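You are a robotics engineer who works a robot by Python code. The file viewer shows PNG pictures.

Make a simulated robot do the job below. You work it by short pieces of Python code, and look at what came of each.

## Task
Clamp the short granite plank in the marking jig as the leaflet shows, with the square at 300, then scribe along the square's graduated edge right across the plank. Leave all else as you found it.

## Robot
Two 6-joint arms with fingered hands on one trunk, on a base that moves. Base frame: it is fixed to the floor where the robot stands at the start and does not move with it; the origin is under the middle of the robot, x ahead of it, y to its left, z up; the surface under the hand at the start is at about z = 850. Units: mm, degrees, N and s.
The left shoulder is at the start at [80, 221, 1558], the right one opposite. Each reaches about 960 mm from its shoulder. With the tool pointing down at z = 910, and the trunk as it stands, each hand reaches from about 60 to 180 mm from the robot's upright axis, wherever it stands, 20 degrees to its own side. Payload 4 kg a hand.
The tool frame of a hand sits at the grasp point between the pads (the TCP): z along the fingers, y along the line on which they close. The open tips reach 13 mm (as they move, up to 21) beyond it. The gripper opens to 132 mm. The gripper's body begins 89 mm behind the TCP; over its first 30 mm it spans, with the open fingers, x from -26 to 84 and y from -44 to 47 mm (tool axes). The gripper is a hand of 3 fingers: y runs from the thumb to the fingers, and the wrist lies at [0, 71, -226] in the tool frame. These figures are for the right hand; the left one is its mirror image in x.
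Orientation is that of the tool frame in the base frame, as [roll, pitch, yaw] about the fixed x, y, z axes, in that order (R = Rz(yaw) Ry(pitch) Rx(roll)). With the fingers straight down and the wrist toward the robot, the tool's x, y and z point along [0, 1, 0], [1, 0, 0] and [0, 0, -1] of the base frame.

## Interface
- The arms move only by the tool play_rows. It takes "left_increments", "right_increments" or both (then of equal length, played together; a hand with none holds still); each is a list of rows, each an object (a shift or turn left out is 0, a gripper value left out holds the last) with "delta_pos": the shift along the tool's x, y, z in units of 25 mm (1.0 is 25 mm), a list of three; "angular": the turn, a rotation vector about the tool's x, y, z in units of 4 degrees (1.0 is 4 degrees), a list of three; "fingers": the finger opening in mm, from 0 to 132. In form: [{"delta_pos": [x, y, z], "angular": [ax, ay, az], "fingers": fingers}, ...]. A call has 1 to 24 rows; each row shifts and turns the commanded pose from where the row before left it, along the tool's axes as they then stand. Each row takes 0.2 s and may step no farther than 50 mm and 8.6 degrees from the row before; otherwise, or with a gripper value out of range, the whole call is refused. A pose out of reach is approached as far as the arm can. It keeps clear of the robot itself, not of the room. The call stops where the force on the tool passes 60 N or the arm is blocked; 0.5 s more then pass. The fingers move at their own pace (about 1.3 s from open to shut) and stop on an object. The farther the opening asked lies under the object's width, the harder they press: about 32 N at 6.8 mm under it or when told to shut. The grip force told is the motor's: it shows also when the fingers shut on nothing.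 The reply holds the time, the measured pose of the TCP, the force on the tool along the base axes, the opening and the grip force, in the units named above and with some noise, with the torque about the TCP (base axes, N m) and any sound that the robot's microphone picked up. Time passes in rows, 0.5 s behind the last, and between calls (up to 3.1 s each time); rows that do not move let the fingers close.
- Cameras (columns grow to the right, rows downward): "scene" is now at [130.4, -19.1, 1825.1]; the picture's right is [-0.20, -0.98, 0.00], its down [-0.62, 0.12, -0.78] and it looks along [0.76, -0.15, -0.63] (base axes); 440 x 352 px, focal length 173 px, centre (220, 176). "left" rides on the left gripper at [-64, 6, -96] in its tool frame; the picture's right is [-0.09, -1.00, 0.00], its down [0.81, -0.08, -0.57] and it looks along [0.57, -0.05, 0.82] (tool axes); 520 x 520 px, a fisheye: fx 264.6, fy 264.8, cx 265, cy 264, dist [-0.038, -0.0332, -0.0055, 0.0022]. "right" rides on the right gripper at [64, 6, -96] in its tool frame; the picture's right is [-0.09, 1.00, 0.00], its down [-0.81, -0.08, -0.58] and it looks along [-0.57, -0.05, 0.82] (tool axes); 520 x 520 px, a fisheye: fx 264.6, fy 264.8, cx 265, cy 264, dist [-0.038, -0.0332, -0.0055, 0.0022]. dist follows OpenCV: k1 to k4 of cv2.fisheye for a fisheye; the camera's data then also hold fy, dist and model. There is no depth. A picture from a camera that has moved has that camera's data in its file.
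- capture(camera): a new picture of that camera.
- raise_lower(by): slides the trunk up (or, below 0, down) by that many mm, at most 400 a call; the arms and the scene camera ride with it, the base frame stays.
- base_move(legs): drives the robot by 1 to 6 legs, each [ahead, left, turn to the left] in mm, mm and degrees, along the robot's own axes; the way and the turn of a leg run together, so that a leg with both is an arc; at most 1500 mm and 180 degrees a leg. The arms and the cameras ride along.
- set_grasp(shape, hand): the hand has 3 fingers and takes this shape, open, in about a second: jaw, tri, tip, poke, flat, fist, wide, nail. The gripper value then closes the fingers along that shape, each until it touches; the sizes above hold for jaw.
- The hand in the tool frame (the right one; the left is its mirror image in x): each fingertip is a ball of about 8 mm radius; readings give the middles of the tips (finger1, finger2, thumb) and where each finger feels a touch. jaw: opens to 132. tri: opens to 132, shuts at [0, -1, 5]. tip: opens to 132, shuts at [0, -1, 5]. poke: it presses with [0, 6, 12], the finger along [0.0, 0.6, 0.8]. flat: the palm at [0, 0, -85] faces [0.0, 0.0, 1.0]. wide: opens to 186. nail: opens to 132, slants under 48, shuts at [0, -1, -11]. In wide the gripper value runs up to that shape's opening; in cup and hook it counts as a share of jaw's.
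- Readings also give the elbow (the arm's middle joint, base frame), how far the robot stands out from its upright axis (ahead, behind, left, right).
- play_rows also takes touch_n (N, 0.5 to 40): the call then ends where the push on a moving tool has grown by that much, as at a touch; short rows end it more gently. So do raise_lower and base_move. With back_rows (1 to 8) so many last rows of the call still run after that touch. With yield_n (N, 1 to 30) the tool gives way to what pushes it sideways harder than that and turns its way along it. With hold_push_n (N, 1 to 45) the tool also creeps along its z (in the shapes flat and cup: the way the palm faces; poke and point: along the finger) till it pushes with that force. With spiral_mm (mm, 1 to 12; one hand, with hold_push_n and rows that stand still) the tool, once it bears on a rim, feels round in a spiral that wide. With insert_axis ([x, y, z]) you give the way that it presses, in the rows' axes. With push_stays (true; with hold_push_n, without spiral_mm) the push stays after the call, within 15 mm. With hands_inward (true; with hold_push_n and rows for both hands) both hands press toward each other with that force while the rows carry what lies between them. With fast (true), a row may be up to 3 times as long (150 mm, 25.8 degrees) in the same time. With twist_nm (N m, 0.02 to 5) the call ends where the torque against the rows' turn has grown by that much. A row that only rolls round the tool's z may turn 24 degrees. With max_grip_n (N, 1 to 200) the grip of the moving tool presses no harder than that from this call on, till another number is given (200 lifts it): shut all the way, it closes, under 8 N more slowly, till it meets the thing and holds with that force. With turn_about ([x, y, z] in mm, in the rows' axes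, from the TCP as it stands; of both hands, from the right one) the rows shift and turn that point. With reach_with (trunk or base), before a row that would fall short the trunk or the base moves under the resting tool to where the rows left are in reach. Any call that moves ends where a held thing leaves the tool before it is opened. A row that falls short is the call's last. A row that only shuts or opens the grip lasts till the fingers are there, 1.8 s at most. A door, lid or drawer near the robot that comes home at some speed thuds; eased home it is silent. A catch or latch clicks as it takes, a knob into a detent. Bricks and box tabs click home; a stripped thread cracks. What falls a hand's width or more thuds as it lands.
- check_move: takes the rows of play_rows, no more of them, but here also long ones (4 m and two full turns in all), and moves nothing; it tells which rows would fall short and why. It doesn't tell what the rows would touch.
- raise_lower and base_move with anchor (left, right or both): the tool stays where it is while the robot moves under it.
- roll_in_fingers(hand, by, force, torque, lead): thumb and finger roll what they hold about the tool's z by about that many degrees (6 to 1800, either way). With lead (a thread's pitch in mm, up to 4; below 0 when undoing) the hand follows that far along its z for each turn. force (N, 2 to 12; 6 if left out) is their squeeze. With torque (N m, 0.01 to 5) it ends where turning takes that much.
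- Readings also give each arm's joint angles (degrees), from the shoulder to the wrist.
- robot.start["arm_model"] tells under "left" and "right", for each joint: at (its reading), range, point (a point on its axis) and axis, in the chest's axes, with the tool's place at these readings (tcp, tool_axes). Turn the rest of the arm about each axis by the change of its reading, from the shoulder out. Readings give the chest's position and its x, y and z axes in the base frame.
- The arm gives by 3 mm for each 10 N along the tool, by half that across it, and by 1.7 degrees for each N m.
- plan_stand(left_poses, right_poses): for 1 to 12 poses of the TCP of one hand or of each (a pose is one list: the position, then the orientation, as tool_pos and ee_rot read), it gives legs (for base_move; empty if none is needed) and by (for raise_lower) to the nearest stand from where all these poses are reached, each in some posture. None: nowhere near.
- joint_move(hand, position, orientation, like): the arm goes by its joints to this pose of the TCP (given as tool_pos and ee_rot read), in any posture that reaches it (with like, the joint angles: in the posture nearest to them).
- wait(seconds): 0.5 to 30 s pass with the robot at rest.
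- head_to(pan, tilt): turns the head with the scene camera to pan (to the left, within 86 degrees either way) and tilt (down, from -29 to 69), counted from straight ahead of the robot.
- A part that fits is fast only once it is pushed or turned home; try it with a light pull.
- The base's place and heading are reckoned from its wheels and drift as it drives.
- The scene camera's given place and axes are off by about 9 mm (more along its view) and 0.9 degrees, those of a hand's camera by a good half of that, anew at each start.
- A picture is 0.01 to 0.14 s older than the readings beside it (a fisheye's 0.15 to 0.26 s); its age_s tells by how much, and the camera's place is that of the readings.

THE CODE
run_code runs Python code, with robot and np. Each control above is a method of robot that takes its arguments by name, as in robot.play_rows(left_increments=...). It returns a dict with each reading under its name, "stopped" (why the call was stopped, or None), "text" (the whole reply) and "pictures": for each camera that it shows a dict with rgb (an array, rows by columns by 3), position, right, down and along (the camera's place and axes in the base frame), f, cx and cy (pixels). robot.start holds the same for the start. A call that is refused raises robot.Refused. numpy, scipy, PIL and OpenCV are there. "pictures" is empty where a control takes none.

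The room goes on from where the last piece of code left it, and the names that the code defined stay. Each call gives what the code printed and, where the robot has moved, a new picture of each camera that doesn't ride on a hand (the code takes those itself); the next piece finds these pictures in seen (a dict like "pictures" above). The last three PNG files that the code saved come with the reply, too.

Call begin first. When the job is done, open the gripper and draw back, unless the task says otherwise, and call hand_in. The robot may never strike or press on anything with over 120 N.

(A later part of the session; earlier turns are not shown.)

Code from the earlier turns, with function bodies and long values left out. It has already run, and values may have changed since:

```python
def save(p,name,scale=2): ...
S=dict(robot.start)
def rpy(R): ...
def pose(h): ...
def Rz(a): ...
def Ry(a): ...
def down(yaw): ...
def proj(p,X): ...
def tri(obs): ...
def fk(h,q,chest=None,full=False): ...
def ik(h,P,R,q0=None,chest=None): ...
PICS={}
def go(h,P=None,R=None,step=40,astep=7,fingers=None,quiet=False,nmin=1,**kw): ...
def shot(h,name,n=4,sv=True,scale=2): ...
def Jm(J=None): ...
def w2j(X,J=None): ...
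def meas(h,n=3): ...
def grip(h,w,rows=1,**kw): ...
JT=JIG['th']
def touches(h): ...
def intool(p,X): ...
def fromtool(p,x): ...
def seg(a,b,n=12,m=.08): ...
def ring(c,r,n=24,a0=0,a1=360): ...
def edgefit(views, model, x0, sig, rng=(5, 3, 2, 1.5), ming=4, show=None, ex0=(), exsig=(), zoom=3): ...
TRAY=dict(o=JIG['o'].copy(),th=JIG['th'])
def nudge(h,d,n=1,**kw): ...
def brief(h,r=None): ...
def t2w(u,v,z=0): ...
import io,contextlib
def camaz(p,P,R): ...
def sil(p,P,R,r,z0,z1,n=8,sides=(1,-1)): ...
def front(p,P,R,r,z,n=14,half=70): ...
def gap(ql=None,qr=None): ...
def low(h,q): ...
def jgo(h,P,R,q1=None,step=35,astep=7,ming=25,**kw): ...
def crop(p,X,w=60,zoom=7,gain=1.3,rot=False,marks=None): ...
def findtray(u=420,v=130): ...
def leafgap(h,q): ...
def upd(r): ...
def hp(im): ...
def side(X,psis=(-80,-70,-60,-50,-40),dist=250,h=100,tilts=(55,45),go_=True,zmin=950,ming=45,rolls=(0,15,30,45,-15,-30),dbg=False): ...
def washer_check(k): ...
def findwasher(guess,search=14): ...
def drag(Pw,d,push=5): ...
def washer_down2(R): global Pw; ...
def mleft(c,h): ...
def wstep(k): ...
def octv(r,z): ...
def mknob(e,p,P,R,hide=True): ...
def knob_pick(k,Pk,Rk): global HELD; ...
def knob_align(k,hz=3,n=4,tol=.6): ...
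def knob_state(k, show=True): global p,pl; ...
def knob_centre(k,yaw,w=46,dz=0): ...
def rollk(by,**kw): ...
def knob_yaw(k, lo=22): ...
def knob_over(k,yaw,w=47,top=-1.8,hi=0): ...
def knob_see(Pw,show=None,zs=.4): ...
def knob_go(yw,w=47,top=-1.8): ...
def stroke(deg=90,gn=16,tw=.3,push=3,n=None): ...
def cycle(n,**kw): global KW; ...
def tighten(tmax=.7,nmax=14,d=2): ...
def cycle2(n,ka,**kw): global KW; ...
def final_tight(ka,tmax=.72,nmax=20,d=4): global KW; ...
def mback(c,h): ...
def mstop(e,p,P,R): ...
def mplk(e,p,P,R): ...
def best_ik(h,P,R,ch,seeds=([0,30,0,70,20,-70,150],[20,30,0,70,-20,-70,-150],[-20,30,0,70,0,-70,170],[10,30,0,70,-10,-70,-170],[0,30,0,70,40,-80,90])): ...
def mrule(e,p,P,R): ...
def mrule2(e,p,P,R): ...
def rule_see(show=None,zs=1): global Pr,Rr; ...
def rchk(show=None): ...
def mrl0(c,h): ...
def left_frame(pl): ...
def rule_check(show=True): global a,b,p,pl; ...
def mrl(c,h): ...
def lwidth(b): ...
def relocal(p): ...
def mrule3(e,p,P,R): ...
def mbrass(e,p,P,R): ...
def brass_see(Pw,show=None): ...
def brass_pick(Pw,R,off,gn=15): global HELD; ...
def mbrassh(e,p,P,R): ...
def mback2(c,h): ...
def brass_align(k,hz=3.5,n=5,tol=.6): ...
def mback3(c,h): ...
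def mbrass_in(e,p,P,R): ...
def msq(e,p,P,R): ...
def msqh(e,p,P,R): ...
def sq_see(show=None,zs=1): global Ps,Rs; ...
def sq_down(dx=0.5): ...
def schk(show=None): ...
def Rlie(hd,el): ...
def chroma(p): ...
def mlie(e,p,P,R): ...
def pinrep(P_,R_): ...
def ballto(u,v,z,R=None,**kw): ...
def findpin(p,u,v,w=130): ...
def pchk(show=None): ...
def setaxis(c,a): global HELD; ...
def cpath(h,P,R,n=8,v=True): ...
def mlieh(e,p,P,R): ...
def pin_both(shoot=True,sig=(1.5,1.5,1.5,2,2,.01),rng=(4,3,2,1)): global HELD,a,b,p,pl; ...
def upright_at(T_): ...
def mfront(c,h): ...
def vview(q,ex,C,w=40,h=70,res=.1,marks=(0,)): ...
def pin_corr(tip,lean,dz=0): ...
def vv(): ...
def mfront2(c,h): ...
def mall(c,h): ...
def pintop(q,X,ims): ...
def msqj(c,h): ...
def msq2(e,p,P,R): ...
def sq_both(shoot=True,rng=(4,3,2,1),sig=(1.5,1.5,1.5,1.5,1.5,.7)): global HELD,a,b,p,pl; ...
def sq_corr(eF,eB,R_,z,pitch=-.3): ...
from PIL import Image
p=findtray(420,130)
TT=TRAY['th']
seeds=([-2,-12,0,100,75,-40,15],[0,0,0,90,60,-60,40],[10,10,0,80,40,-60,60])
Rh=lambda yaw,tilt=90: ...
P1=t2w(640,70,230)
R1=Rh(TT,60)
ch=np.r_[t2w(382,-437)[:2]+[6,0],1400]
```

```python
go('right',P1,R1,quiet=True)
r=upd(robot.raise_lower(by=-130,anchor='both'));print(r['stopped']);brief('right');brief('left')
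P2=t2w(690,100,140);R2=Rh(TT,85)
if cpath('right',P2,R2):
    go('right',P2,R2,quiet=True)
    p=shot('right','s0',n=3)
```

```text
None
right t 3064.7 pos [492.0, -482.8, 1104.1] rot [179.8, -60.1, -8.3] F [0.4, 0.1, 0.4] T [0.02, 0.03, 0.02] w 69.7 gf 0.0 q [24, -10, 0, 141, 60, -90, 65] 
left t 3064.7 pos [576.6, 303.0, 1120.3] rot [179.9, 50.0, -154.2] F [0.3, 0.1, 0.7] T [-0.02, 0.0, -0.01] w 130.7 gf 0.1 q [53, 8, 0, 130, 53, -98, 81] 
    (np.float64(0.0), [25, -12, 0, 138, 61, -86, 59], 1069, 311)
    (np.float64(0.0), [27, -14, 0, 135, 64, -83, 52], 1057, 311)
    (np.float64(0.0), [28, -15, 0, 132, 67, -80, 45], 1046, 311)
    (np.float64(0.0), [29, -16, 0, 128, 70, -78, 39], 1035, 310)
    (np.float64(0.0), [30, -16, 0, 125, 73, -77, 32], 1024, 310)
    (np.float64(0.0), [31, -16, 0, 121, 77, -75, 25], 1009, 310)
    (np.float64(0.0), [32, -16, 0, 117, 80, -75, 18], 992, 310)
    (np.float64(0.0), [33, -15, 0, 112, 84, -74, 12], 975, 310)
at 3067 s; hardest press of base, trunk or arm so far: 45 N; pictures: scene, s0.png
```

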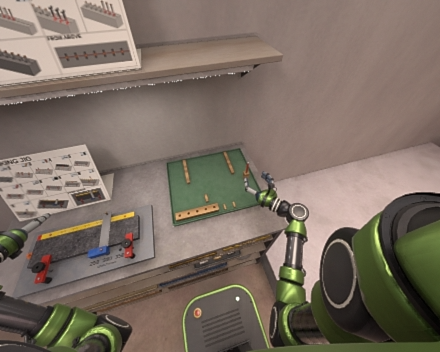

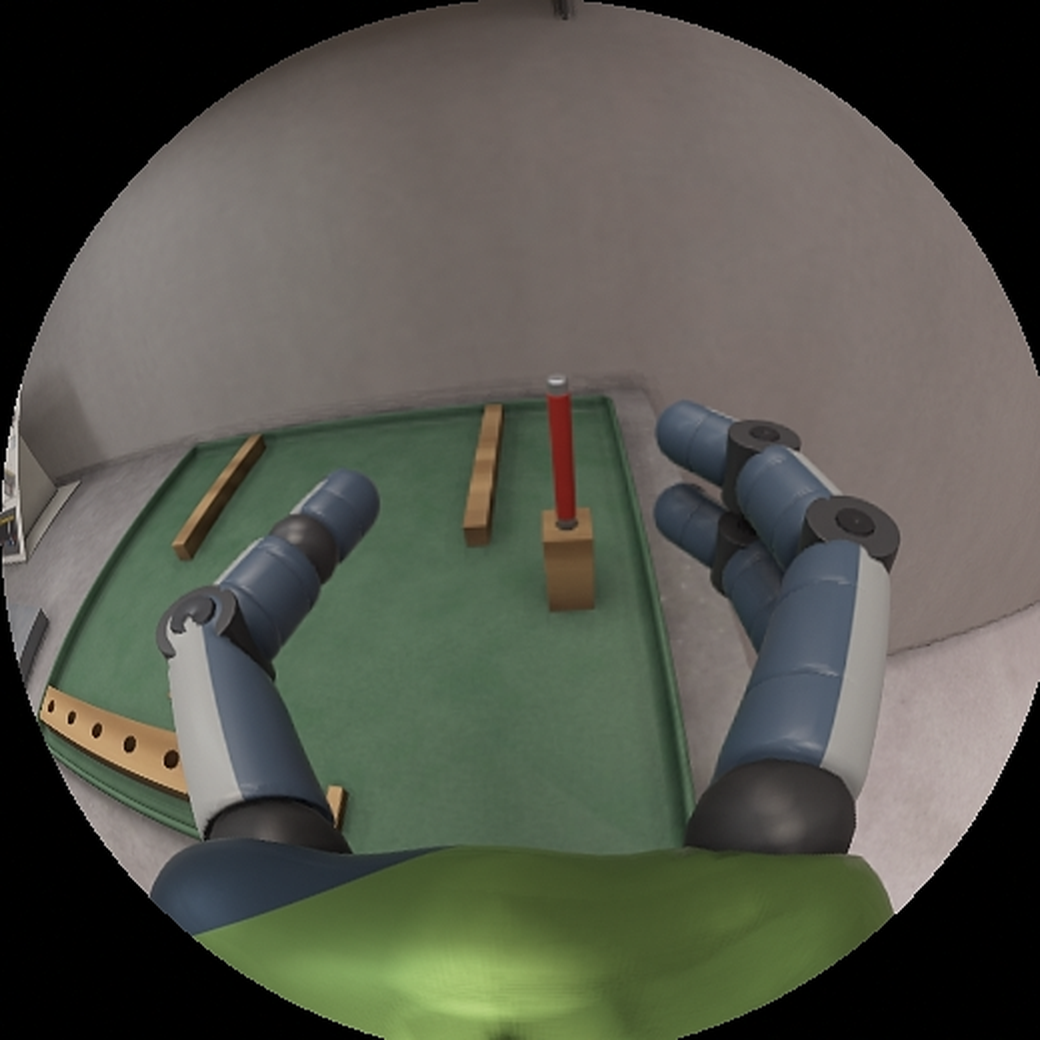

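```python
SC=np.array([705,216,0.])
def appr(yaw,d,z,tilt=90):
    R=Rh(TT+yaw,tilt);return t2w(SC[0],SC[1],z)-Rz(TT+yaw)@np.array([d,0,0]),R
grip('right',90)
ims=[]
for nm,(yaw,d,z) in dict(s1=(22,55,80),s2=(-30,55,80),s3=(0,45,70)).items():
    P,R=appr(yaw,d,z)
    if not cpath('right',P,R,v=False): break
    go('right',P,R,quiet=True);p=shot('right',nm,n=3,sv=False);brief('right');print(low('right',np.array(S['right_joint angles']))-873)
    ims.append(crop(p,t2w(705,216,65),95,zoom=3,gain=1.2))
Image.fromarray(np.hstack(ims)).save('a.png')
```

```text
right t 3068.2 pos [515.2, -536.6, 1014.8] rot [-179.4, -85.0, -8.8] F [0.8, 0.3, -1.1] T [0.0, 0.0, -0.01] w 90.2 gf 0.0 q [33, -15, 0, 112, 84, -75, 12] 
right t 3071.1 pos [571.7, -580.3, 951.8] rot [61.0, -89.9, 132.9] F [-0.2, 0.6, -0.3] T [-0.03, 0.0, 0.0] w 90.3 gf 0.1 q [38, 10, 0, 72, 88, -101, -8] 
25.188589179492055
right t 3074.8 pos [583.6, -531.6, 954.4] rot [43.0, -89.9, 98.8] F [-0.6, 0.2, -0.1] T [-0.02, 0.0, -0.04] w 90.3 gf 0.0 q [3, -12, 0, 96, 112, -15, -23] 
27.91230828323546
right t 3077.9 pos [582.0, -560.4, 942.1] rot [90.8, -89.7, 80.8] F [0.3, -0.1, -0.7] T [0.03, -0.03, -0.02] w 90.3 gf 0.0 q [29, -4, 0, 87, 93, -69, -8] 
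17.064774250657365
at 3078 s; hardest press of base, trunk or arm so far: 45 N; pictures: scene, a.png
```

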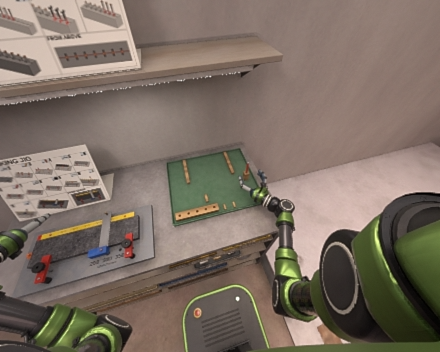

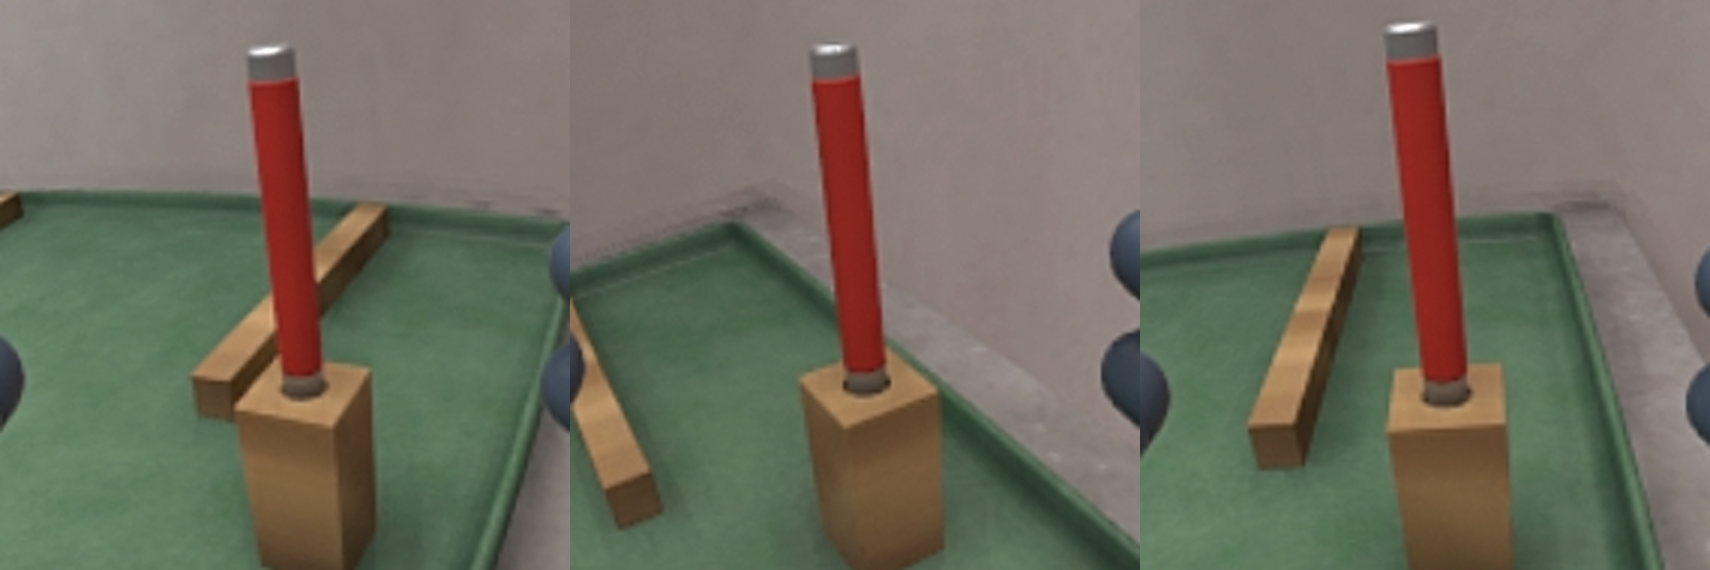

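```python
V=[PICS[k] for k in ('s1','s2','s3')]
def cpx(i,x,y):
    q=V[i];uv=proj(q,t2w(705,216,65));o=np.clip((uv-95).astype(int),0,520-190);return (q,o[0]+(x-570*i+.5)/3-.5,o[1]+(y+.5)/3-.5)
w2t=lambda X:w2j(X,TRAY)
for nm,pts in dict(top=[(271,49),(834,49),(1411,28)],hole=[(303,386),(866,383),(1446,392)],FL=[(237,415),(841,424),(1388,431)],FR=[(335,425),(939,395),(1506,426)]).items():
    X,e=tri([cpx(i,*a) for i,a in enumerate(pts)]);print(nm,w2t(X),e)
```

```text
top [706.45 217.32 119.64] [array([0.4, 0.1]), array([0.3, 0.1]), array([-0.7, -0.2])]
hole [705.86 217.27  37.64] [array([ 0.5, -0.4]), array([ 0.4, -0.1]), array([-0.8,  0.5])]
FL [693.01 206.17  35.72] [array([ 0.8, -2.1]), array([1.1, 1.8]), array([-0.7,  0.4])]
FR [718.68 204.52  36.18] [array([0.3, 0.7]), array([ 0.1, -0.7]), array([-0.8,  0.1])]
at 3078 s; hardest press of base, trunk or arm so far: 45 N; pictures: none, as the robot has not moved
```

```python
BK=[13.,52.,6.2]  # half width, height, hole radius
def mblock(e,p,P,R,hole=True,back=True):
    a,H,rh=(e if len(e) else BK);c=R.T@(np.array(p['position'])-P);o=[]
    cs=np.array([(-a,-a),(a,-a),(a,a),(-a,a)]);ns=np.array([(0,-1),(1,0),(0,1),(-1,0)]);vis=[(c[:2]-n*13)@n>6 for n in ns];cd=c[:2]/np.linalg.norm(c[:2])
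    for i in range(4):
        A,B=cs[i],cs[(i+1)%4];s=seg((*A,0),(*B,0),10,.1)
        s0=seg((*(A*13/a),0),(*(B*13/a),0),10,.1)
        lat=np.abs(s0[:,0]*cd[1]-s0[:,1]*cd[0]);beh=(s0[:,:2]@cd<0)&(lat<7.5)
        o.append(s[~beh] if back else s)
        if vis[i]: o.append(seg((*A,-H),(*B,-H),8,.1))
        if vis[i]!=vis[i-1] or (vis[i] and vis[i-1]): o.append(seg((*A,-2),(*A,-H+2),10))
    if hole: o.append(front(p,P,R,rh,0,10,75))
    return np.vstack(o)
Pb,Rb,e=edgefit(V,mblock,(t2w(705.9,218,36.5),Jm(TRAY)),(3,3,3,.5,.5,4),rng=(4,3,2,1),ming=3,show='a.png',ex0=BK,exsig=(1,2,1),zoom=5)
print(w2t(Pb),rpy(Jm(TRAY).T@Rb),e);BK=list(e)
SB=[5.2,8.,76.]  # barrel radius, cap length, barrel end (from the top)
def mscr(e,p,P,R):
    r,c,b=(e if len(e) else SB);az,d=camaz(p,P,R)
    return np.vstack([sil(p,P,R,r,-c-2,-b+2,24),front(p,P,R,r,-c,8,55),front(p,P,R,r,-b,8,55),sil(p,P,R,r-.2,-1.5,-c+1,4),ring((0,0,0),r-.5,6,az+130,az+230)])
Ps,Rs,e=edgefit(V,mscr,(t2w(706.4,217.3,120),Jm(TRAY)),(3,3,3,3,3,.01),rng=(5,3,2,1),ming=3,show='b.png',ex0=SB,exsig=(1,2,3),zoom=5)
print(w2t(Ps),rpy(Jm(TRAY).T@Rs),e,w2t(Ps-Rs[:,2]*83));SB=list(e)
```

```text
fit n 231 inl 171 x [-0.07 -0.78  0.71  0.14  0.36 -1.63 12.98 54.55  5.59] sd [0.04 0.09 0.06 0.15 0.08 0.22 0.03 0.15 0.11]
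[705.83 217.22  37.21] [ 0.14  0.36 -1.63] [12.98 54.55  5.59]
fit n 228 inl 161 x [-0.41 -0.13 -1.56  0.14  0.26  0.    5.09  5.21 74.87] sd [0.04 0.08 0.06 0.13 0.06 0.01 0.02 0.08 0.14]
[705.99 217.17 118.44] [0.14 0.26 0.  ] [ 5.09  5.21 74.87] [705.6  217.37  35.44]
at 3078 s; hardest press of base, trunk or arm so far: 45 N; pictures: a.png, b.png
```

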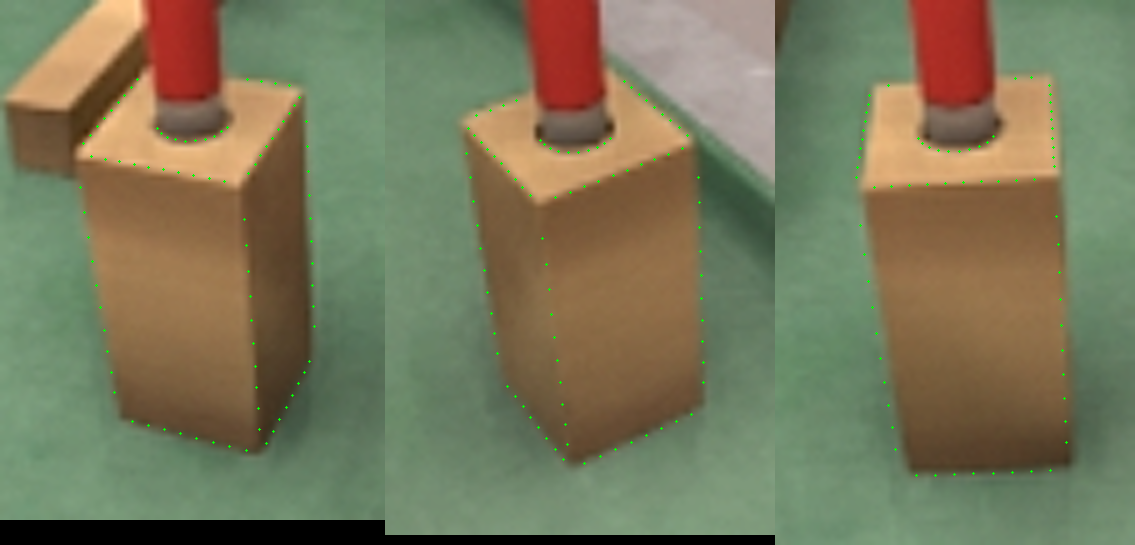

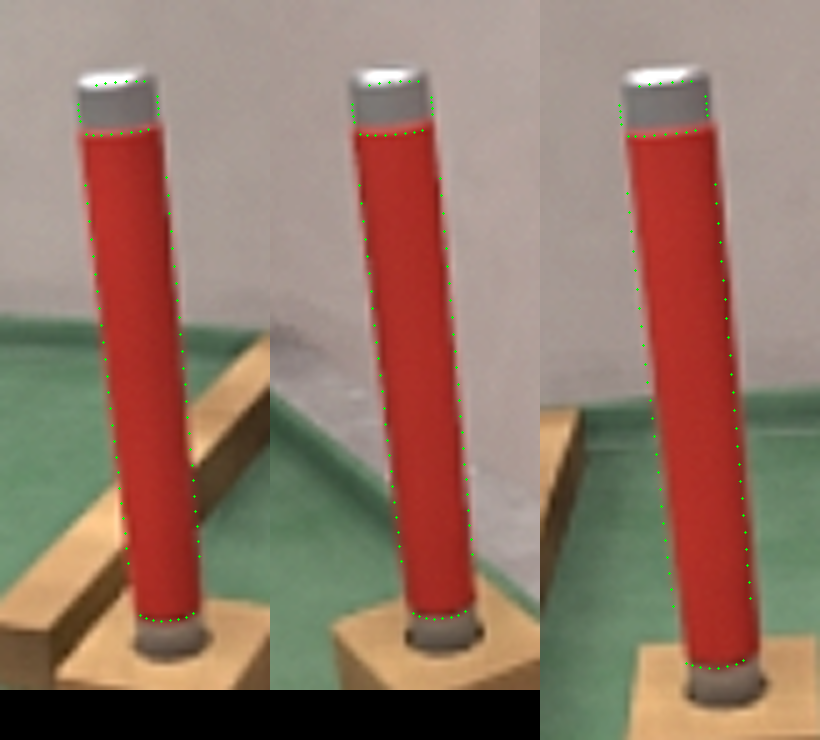

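```python
BLK=(Pb.copy(),Rb.copy());SCR0=(Ps.copy(),Rs.copy())
REL0=(Rb.T@(Ps-Pb),Rb.T@Rs);print(REL0[0])
def mboth(e,p,P,R):
    # block + standing scriber in the block frame
    A=mblock((),p,P,R);Pq,Rq=P+R@REL0[0],R@REL0[1];B=mscr((),p,Pq,Rq)
    return np.vstack([A,np.hstack([B[:,:3]@REL0[1].T+REL0[0],B[:,3:]@REL0[1].T])])
def bfit(p,show='a.png',model=mboth,sig=(2,2,1.5,.4,.4,.6)):
    with contextlib.redirect_stdout(io.StringIO()) as o: P,R,e=edgefit([p],model,BLK,sig,rng=(5,3,2,1),ming=3,show=show,zoom=3)
    ax=intool(p,P+R@[0,0,26]);print(o.getvalue().split(' sd ')[0],'| axis at grip height in tool',ax,'dir',p['tool'][1].T@R[:,2]);return P,R
grip('right',50)
P,R=appr(0,20,63);go('right',P,R,quiet=True,touch_n=3)
p=shot('right','t',n=3);bfit(p);print(intool(p,Pb+[0,0,26]),p['tips'])
```

```text
[-0.35  0.15 81.24]
right t 3079.4 pos [582.1, -560.5, 942.1] rot [90.8, -89.7, 80.8] F [0.2, -0.7, 0.2] T [0.0, 0.0, -0.02] w 50.0 gf 0.0 q [29, -4, 0, 87, 93, -69, -8] 
fit n 149 inl 134 x [-0.6  -1.6  -0.33  0.1   0.03  0.6 ] | axis at grip height in tool [-1.33  2.45 20.33] dir [ 1.  0. -0.]
[-0.99  2.92 22.02] [[ 12.7  32.6   5.9]
 [-12.   32.7   4.4]
 [ -0.9 -33.9   4.1]]
at 3083 s; hardest press of base, trunk or arm so far: 45 N; pictures: scene, t.png, a.png
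```

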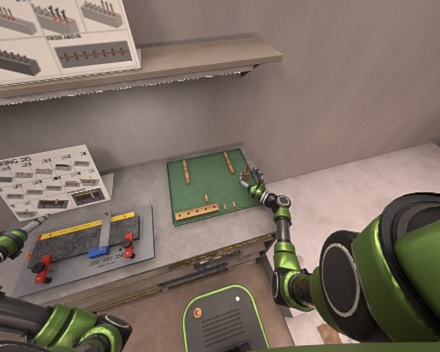

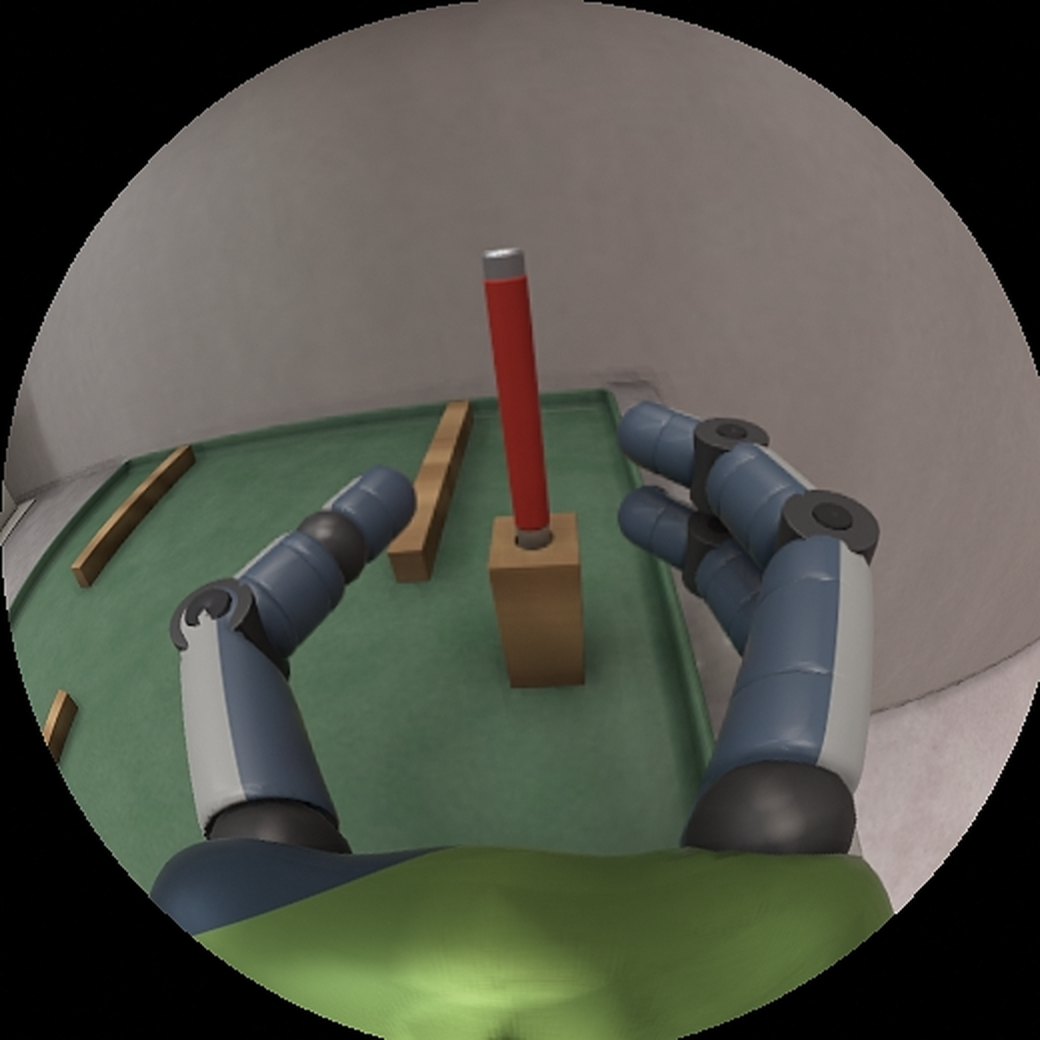

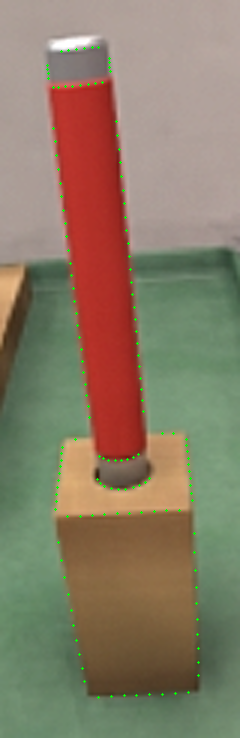

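```python
def tn(d,n=None,**kw):
    P,R=pose('right');d=np.array(d,float);return nudge('right',R@d,n or max(1,int(np.ceil(np.linalg.norm(d)/4))),quiet=True,**kw)
tn([-1,3,16],touch_n=3)
p=shot('right','t',n=3,sv=False);bfit(p);print(intool(p,Pb+[0,0,26]))
try: side(t2w(706,217,50),psis=(-95,-85,-75,-65),h=90,dist=210,zmin=925,go_=False,dbg=True)
except Exception as ex: print(ex)
```

```text
fit n 147 inl 129 x [ 1.22 -1.39 -0.56  0.29  0.06  0.15] | axis at grip height in tool [ 0.23 -0.21  5.78] dir [ 1.    0.   -0.01]
[ 0.79 -1.58  7.4 ]
-95 55 45 [-26.  22.   0.  77.  70. -35. 148.] 47 932 425
  side -95 55 45 [-26.  22.   0.  77.  70. -35. 148.] gap 47 low 932 leaf 425
at 3086 s; hardest press of base, trunk or arm so far: 45 N; pictures: scene, a.png
```

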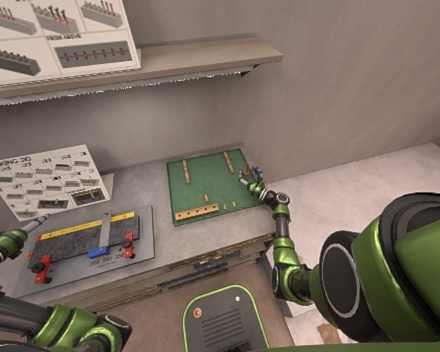

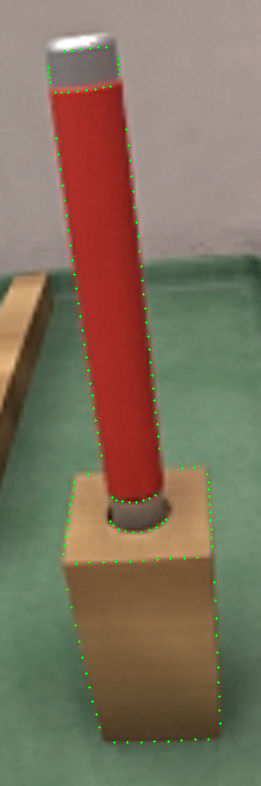

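```python
res=side(t2w(706,217,50),psis=(-95,-85,-75,-65),h=135,dist=225,zmin=968,ming=50,go_=False,dbg=True)
q0=np.array(S['left_joint angles']);q=res[2]
for t in np.linspace(0,1,8):
    qq=q0+(q-q0)*t;print(w2j(fk('left',qq)[0]).round(),round(low('left',qq)),round(leafgap('left',qq)),round(gap(ql=qq)))
```

```text
-95 55 45 [-25.  22.   0.  85.  62. -40. 158.] 76 977 426
  side -95 55 45 [-25.  22.   0.  85.  62. -40. 158.] gap 76 low 977 leaf 426
[-155.   34.  250.] 1045 282 312
[-89. 109. 233.] 1040 219 312
[ -2. 172. 216.] 1035 180 312
[103. 218. 202.] 1010 150 312
[220. 242. 190.] 991 206 312
[343. 242. 181.] 979 271 299
[467. 218. 175.] 975 348 172
[586. 171. 171.] 977 426 76
at 3086 s; hardest press of base, trunk or arm so far: 45 N; pictures: none, as the robot has not moved
```

```python
jgo('left',*res,quiet=True)
grip('right',30)
p=shot('right','t',n=3,sv=False);pl=shot('left','tl',n=3,sv=False);bfit(p,show=None)
X=t2w(706,217,60)
Image.fromarray(np.hstack([crop(p,X,100,zoom=4),crop(pl,X,80,zoom=5,rot=True)])).save('a.png')
```

```text
right t 3094.2 pos [621.1, -567.2, 936.3] rot [-84.8, -89.7, -103.7] F [-0.2, 0.9, -0.3] T [-0.02, 0.02, -0.03] w 30.0 gf 0.1 q [26, 2, 0, 80, 94, -67, -10] 
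fit n 149 inl 117 x [ 0.26 -0.79  0.41  0.33  0.2  -0.37] | axis at grip height in tool [0.74 0.02 5.1 ] dir [ 1.    0.   -0.01]
at 3097 s; hardest press of base, trunk or arm so far: 45 N; pictures: scene, a.png
```

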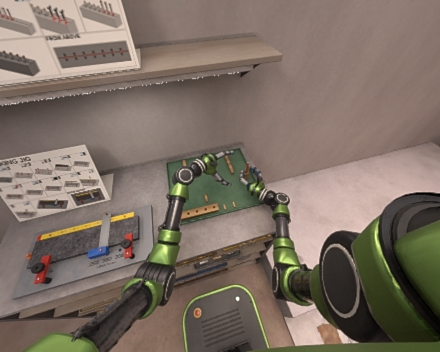

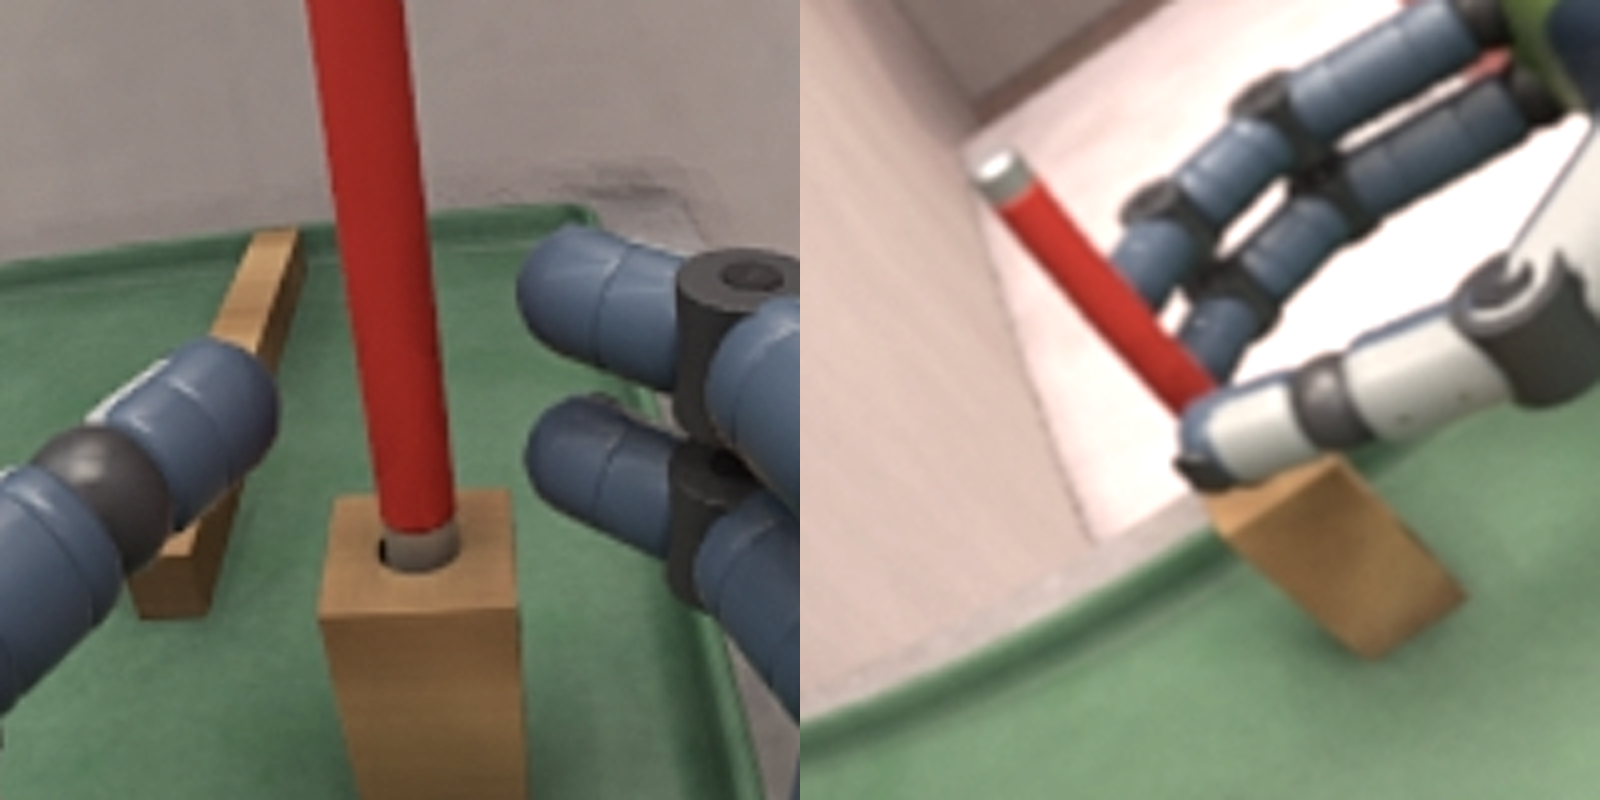

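```python
def inblock(p,sig=(2,2,1.5,.4,.4,.6),rng=(5,3,2,1),model=mboth,show=None,x0=None):
    with contextlib.redirect_stdout(io.StringIO()) as o: P,R,e=edgefit([p],model,x0 or BLK,sig,rng=rng,ming=3,show=show,zoom=4)
    q=dict(p);q['position']=R.T@(np.array(p['position'])-P)
    for k in ('right','down','along'): q[k]=R.T@np.array(p[k])
    q['tool']=(R.T@(p['tool'][0]-P),R.T@p['tool'][1]);q['nfeat']=o.getvalue().split(' sd ')[0];q['blk']=(P,R);return q
a=inblock(p);b=inblock(pl,sig=(4,4,4,.3,.3,.5),rng=(8,5,3,2,1),show='b.png');print(a['nfeat'],b['nfeat'])
def balls(q,centres,r,C,w=45,zoom=9,rot=True):
    pts=[]
    for c in centres:
        d=c-q['position'];d/=np.linalg.norm(d);e1=np.cross(d,[0,0,1]);e1/=np.linalg.norm(e1);e2=np.cross(d,e1)
        pts+= [c+r*(np.cos(t)*e1+np.sin(t)*e2) for t in np.linspace(0,2*np.pi,30)]
    return crop(q,C,w,zoom,gain=1.1,rot=rot,marks=np.array(pts))
tips=[fromtool(a,t) for t in p['tips']];print(tips)
Image.fromarray(np.hstack([balls(a,tips,8,np.array([0,0,26.]),75,5,False),balls(b,tips,8,np.array([0,0,26.]),37,10)[:740].repeat(1,0)[np.minimum(np.arange(750),739)]])).save('a.png')
```

```text
fit n 149 inl 117 x [ 0.26 -0.79  0.41  0.33  0.2  -0.37] fit n 143 inl 117 x [-1.51  0.35  0.79 -0.17  0.02  0.3 ]
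[array([22.53,  0.58, 36.16]), array([21.63,  0.57, 13.45]), array([-23.77,  -1.75,  24.57])]
at 3097 s; hardest press of base, trunk or arm so far: 45 N; pictures: b.png, a.png
```

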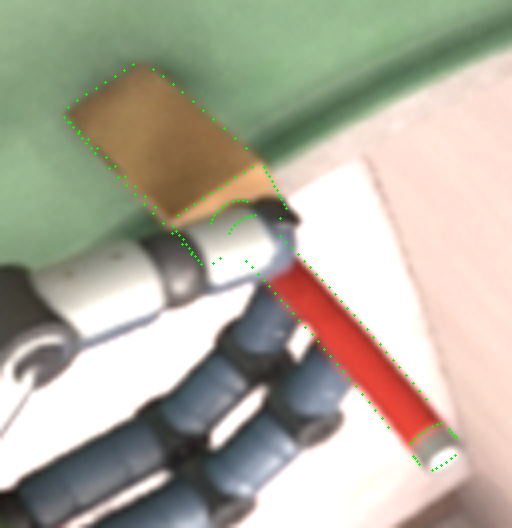

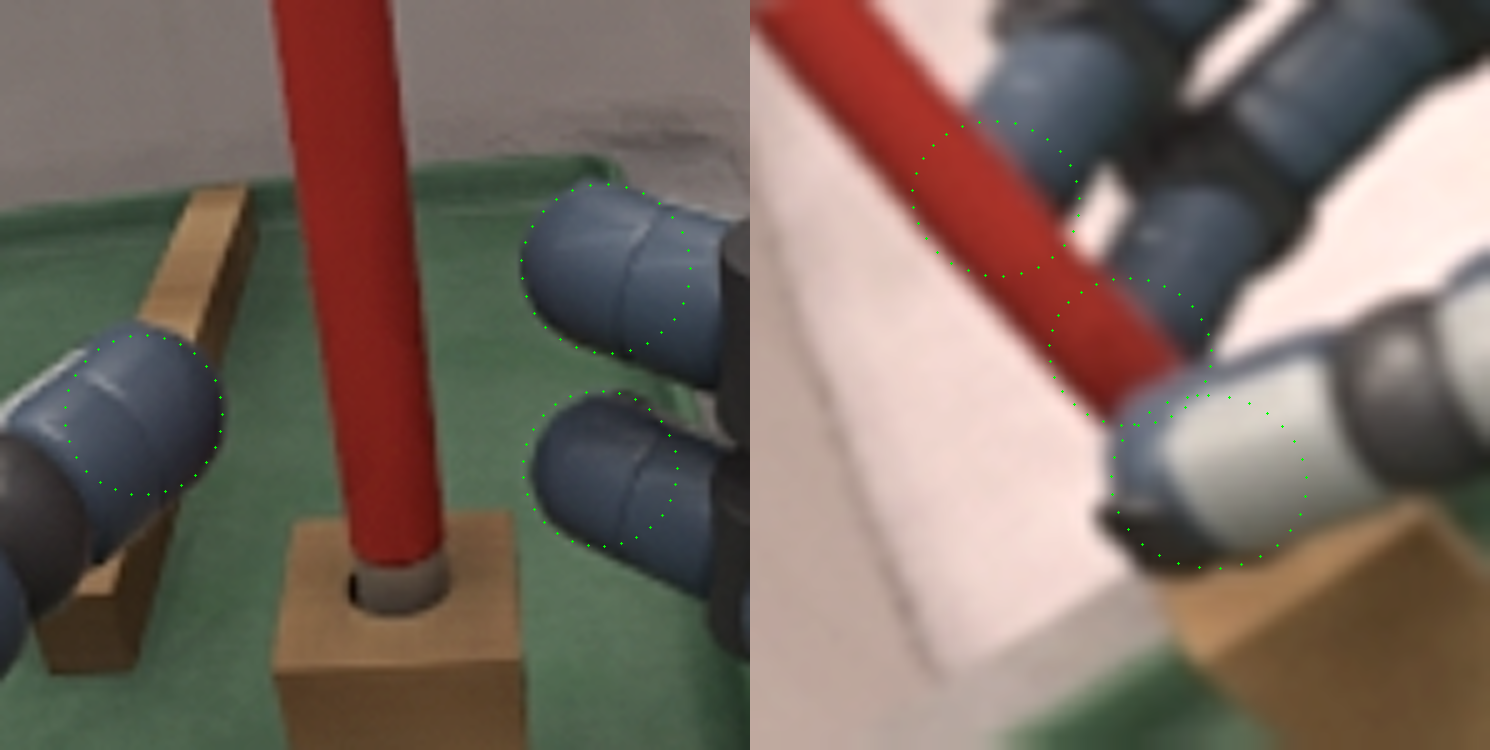

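```python
tn([0,0.4,1.2],1)
grip('right',16)
p=shot('right','t',n=3,sv=False);bfit(p,show=None);F0=np.array(S['right_force']);print(p['tips'])
grip('right',0,3,max_grip_n=10);meas('right',3);print(S['right_force'],S['right_torque'],S['right_grip_width'],S['right_fingertips']);touches('right')
p=shot('right','t',n=3,sv=False);pl=shot('left','tl',n=3,sv=False);bfit(p,show=None)
Image.fromarray(np.hstack([crop(p,X,100,zoom=4),crop(pl,X,80,zoom=5,rot=True)])).save('a.png')
```

```text
right t 3099.0 pos [620.3, -567.0, 935.8] rot [-84.8, -89.7, -103.7] F [0.3, -0.4, -1.0] T [-0.03, -0.03, 0.01] w 14.7 gf 0.1 q [26, 2, 0, 79, 94, -67, -10] 
fit n 146 inl 133 x [-0.92 -2.65 -0.13  0.42 -0.29  0.73] | axis at grip height in tool [ 0.66 -1.46  4.1 ] dir [ 1.   -0.   -0.01]
[[ 12.   15.9   5.8]
 [-11.7  16.6   4.7]
 [ -0.6 -18.1   3. ]]
right t 3102.5 pos [620.3, -567.0, 935.8] rot [-84.8, -89.7, -103.7] F [1.0, -0.4, -0.2] T [0.01, -0.01, 0.03] w 4.6 gf 10.1 q [26, 2, 0, 79, 94, -67, -10] 
[0.43, -0.53, -0.77] [-0.017, 0.003, -0.007] 4.6 [[11.9, 10.2, 5.8], [-12.1, 10.3, 5.0], [0.2, -11.9, 4.6]]
right_touch [[11.3, 3.7, 7.4], [-11.7, 3.7, 5.6], [0.2, -6.3, 6.4]]
fit n 133 inl 97 x [-0.52 -2.88  0.23  0.2   0.23  0.25] | axis at grip height in tool [ 1.13 -0.83  3.96] dir [ 1.    0.   -0.01]
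at 3107 s; hardest press of base, trunk or arm so far: 45 N; pictures: scene, a.png
```

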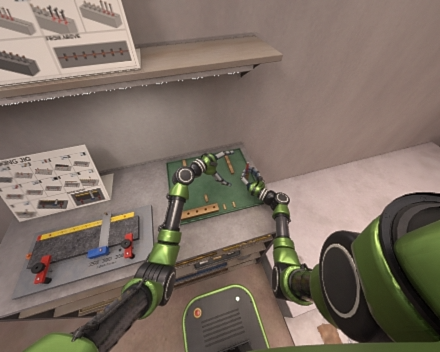

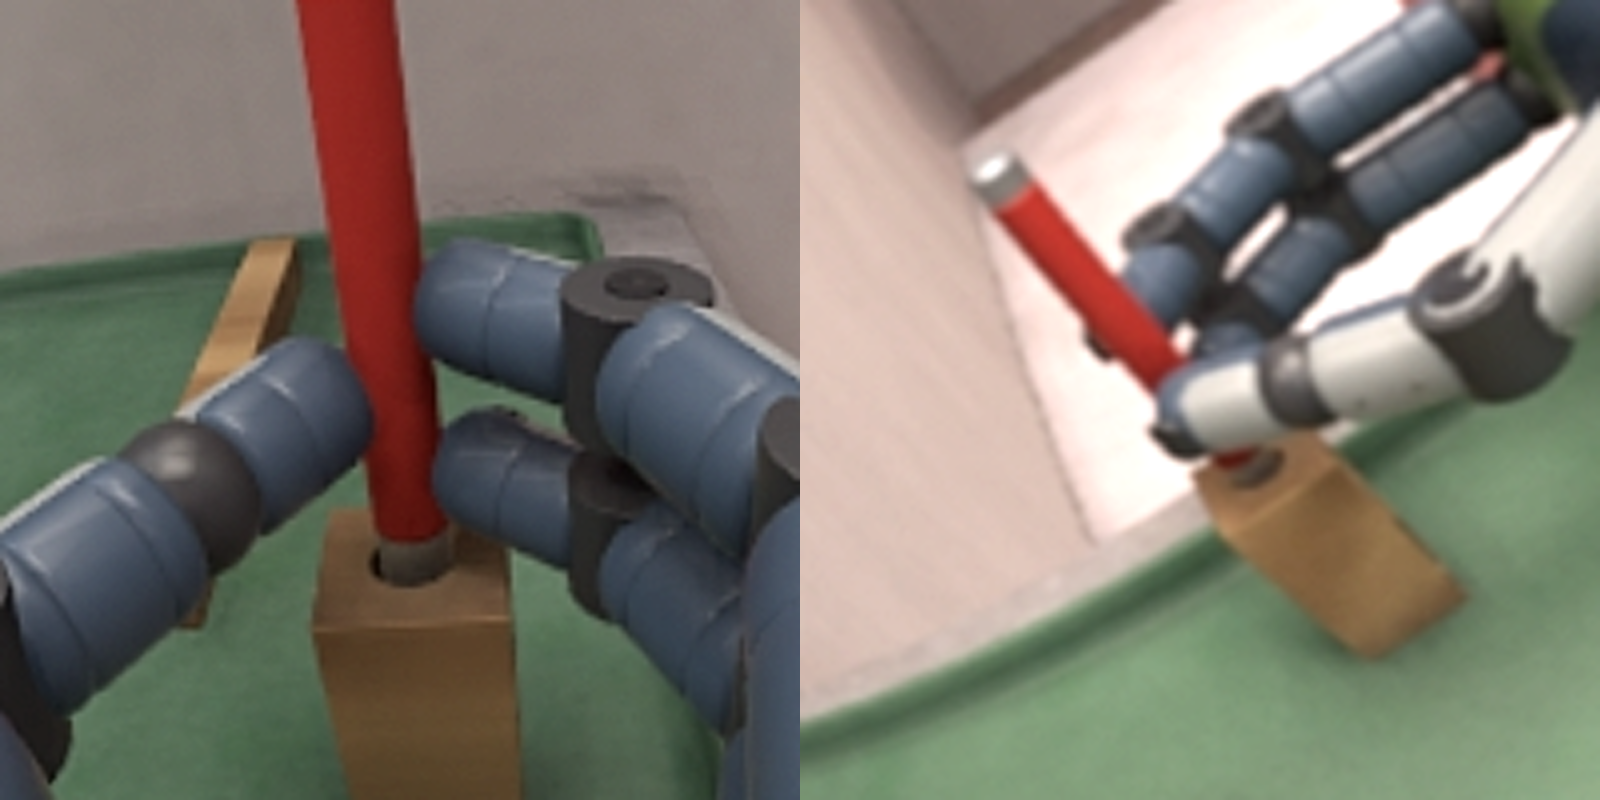

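```python
def tavg(n=10):
    T=[];Q=[];F=[]
    for i in range(n):
        upd(robot.wait(seconds=.5));t=S['right_touch']
        if all(a is not None and len(a)==3 for a in t) and len(t)==3: T.append(t)
        Q.append(S['right_fingertips']);F.append(list(S['right_force'])+list(S['right_torque']))
    print('touch',np.mean(T,0).round(1).tolist() if T else S['right_touch'],len(T),'\ntips ',np.mean(Q,0).round(1).tolist(),'\nF',np.mean(F,0).round(3),'w',S['right_grip_width'])
    return np.mean(F,0)
tavg(12)
```

```text
touch [[11.1, 3.8, 6.5], [-12.0, 4.1, 6.1], [-0.1, -6.2, 6.0]] 12 
tips  [[11.9, 9.8, 5.5], [-12.1, 10.1, 5.1], [0.2, -12.2, 4.6]] 
F [ 0.04 -0.29 -0.09 -0.   -0.    0.  ] w 3.5
at 3113 s; hardest press of base, trunk or arm so far: 45 N; pictures: scene
```

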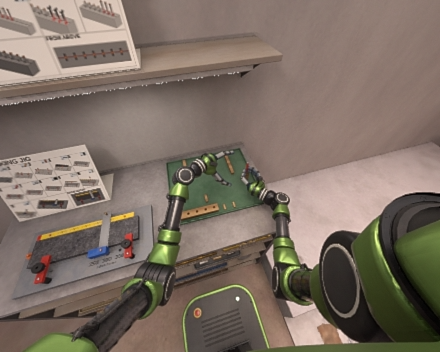

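```python
grip('right',18,2)
tn([0,0,2.0],1)
p=shot('right','t',n=3,sv=False);bfit(p,show=None)
grip('right',0,3,max_grip_n=10);tavg(10)
p=shot('right','t',n=3,sv=False);bfit(p,show=None)
```

```text
right t 3114.6 pos [620.3, -567.0, 935.9] rot [-84.8, -89.7, -103.7] F [0.4, -0.2, -0.1] T [-0.03, 0.04, 0.0] w 16.4 gf 0.1 q [26, 2, 0, 79, 94, -67, -10] 
fit n 148 inl 125 x [-0.1  -1.94  0.26  0.28 -0.28  0.57] | axis at grip height in tool [ 0.84 -2.47  2.15] dir [ 1.   -0.   -0.01]
right t 3118.2 pos [623.0, -568.8, 936.1] rot [-71.0, -89.6, -117.4] F [0.9, 0.7, -0.5] T [0.05, -0.03, 0.01] w 5.2 gf 9.8 q [26, 2, 0, 79, 94, -67, -10] 
touch [[11.9, 5.2, 4.2], [-11.0, 3.8, 3.1], [0.1, -5.1, 3.1]] 10 
tips  [[11.7, 11.0, 5.3], [-11.7, 9.7, 5.6], [0.1, -11.5, 3.8]] 
F [ 0.61  1.53  0.11  0.03 -0.02  0.01] w 5.5
fit n 140 inl 92 x [ 0.43 -2.13  0.14  0.78  2.38  2.72] | axis at grip height in tool [ 0.7  -0.48  1.56] dir [ 1.    0.04 -0.01]
at 3125 s; hardest press of base, trunk or arm so far: 45 N; pictures: scene
```

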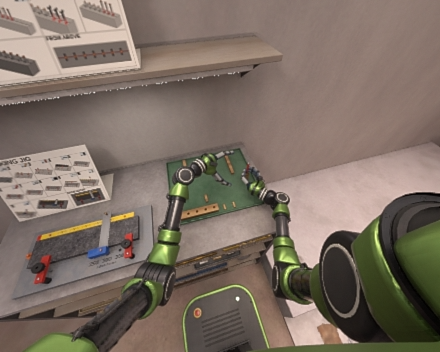

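```python
grip('right',20,2)
def axis_now():
    p=shot('right','t',n=3,sv=False);a=inblock(p);ax=intool(a,[REL0[0][0]*.3,0,26]);return ax,a
for i in range(7):
    ax,a=axis_now();d=ax-np.array([0.3,-0.9,3.1]);print(ax,a['nfeat'])
    if abs(d[1])<.55 and abs(d[2])<.45 and abs(d[0])<1.5: break
    tn(d*.85,1)
```

```text
right t 3126.2 pos [622.7, -569.3, 936.1] rot [-92.1, -89.7, -96.4] F [-0.4, 0.8, 0.2] T [0.0, -0.02, 0.02] w 19.5 gf 0.1 q [26, 2, 0, 79, 94, -67, -10] 
[ 0.99 -2.5   1.75] fit n 149 inl 125 x [-0.06 -2.27  0.4   0.46 -0.25  0.77]
[-0.08 -1.87  2.58] fit n 149 inl 130 x [-0.7  -3.01  1.    0.56 -0.24  0.42]
[-0.03 -0.25  3.22] fit n 149 inl 130 x [-0.85 -1.11 -0.64  0.37 -0.22  0.61]
[ 0.03 -0.85  3.16] fit n 148 inl 130 x [-0.85 -1.11 -0.68  0.36 -0.2   0.55]
at 3134 s; hardest press of base, trunk or arm so far: 45 N; pictures: scene
```

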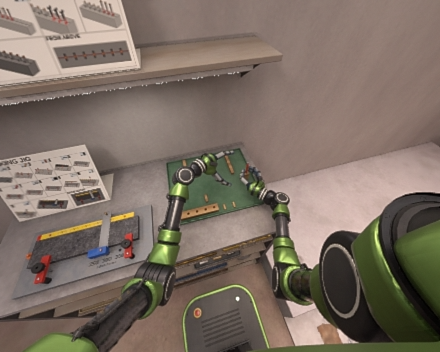

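```python
PICK=a;PICKW=pose('right')
grip('right',0,3,max_grip_n=10);tavg(8)
grip('right',0,3,max_grip_n=30);tavg(8)
p=shot('right','t',n=3,sv=False);pl=shot('left','tl',n=3,sv=False);bfit(p,show=None)
Image.fromarray(np.hstack([crop(p,X,100,zoom=4),crop(pl,X,80,zoom=5,rot=True)])).save('a.png')
```

```text
right t 3135.1 pos [622.9, -566.7, 936.0] rot [-94.0, -89.5, -94.4] F [-0.9, 0.3, -0.4] T [0.03, -0.04, -0.01] w 3.7 gf 10.2 q [26, 2, 0, 79, 94, -67, -10] 
touch [[11.0, 4.9, 4.1], [-12.3, 5.1, 3.8], [-0.2, -4.9, 4.1]] 8 
tips  [[12.3, 11.1, 6.6], [-11.4, 11.1, 6.2], [-0.3, -10.7, 4.7]] 
F [0.19 0.19 0.09 0.01 0.01 0.  ] w 3.7
right t 3140.0 pos [623.0, -567.9, 936.8] rot [-85.0, -89.6, -103.3] F [1.3, 0.7, 0.5] T [0.01, -0.03, 0.04] w 4.6 gf 29.5 q [26, 2, 0, 79, 94, -67, -10] 
touch [[12.0, 6.0, 4.1], [-11.0, 5.3, 3.0], [0.0, -4.2, 2.1]] 8 
tips  [[12.0, 10.1, 5.7], [-11.8, 9.9, 5.3], [-0.3, -9.8, 3.4]] 
F [ 1.34  0.69  0.05  0.03 -0.03  0.  ] w 4.9
fit n 137 inl 84 x [ 1.09 -1.82  0.12  0.64  1.49  1.2 ] | axis at grip height in tool [0.   0.53 1.72] dir [ 1.    0.03 -0.01]
at 3147 s; hardest press of base, trunk or arm so far: 45 N; pictures: scene, a.png
```

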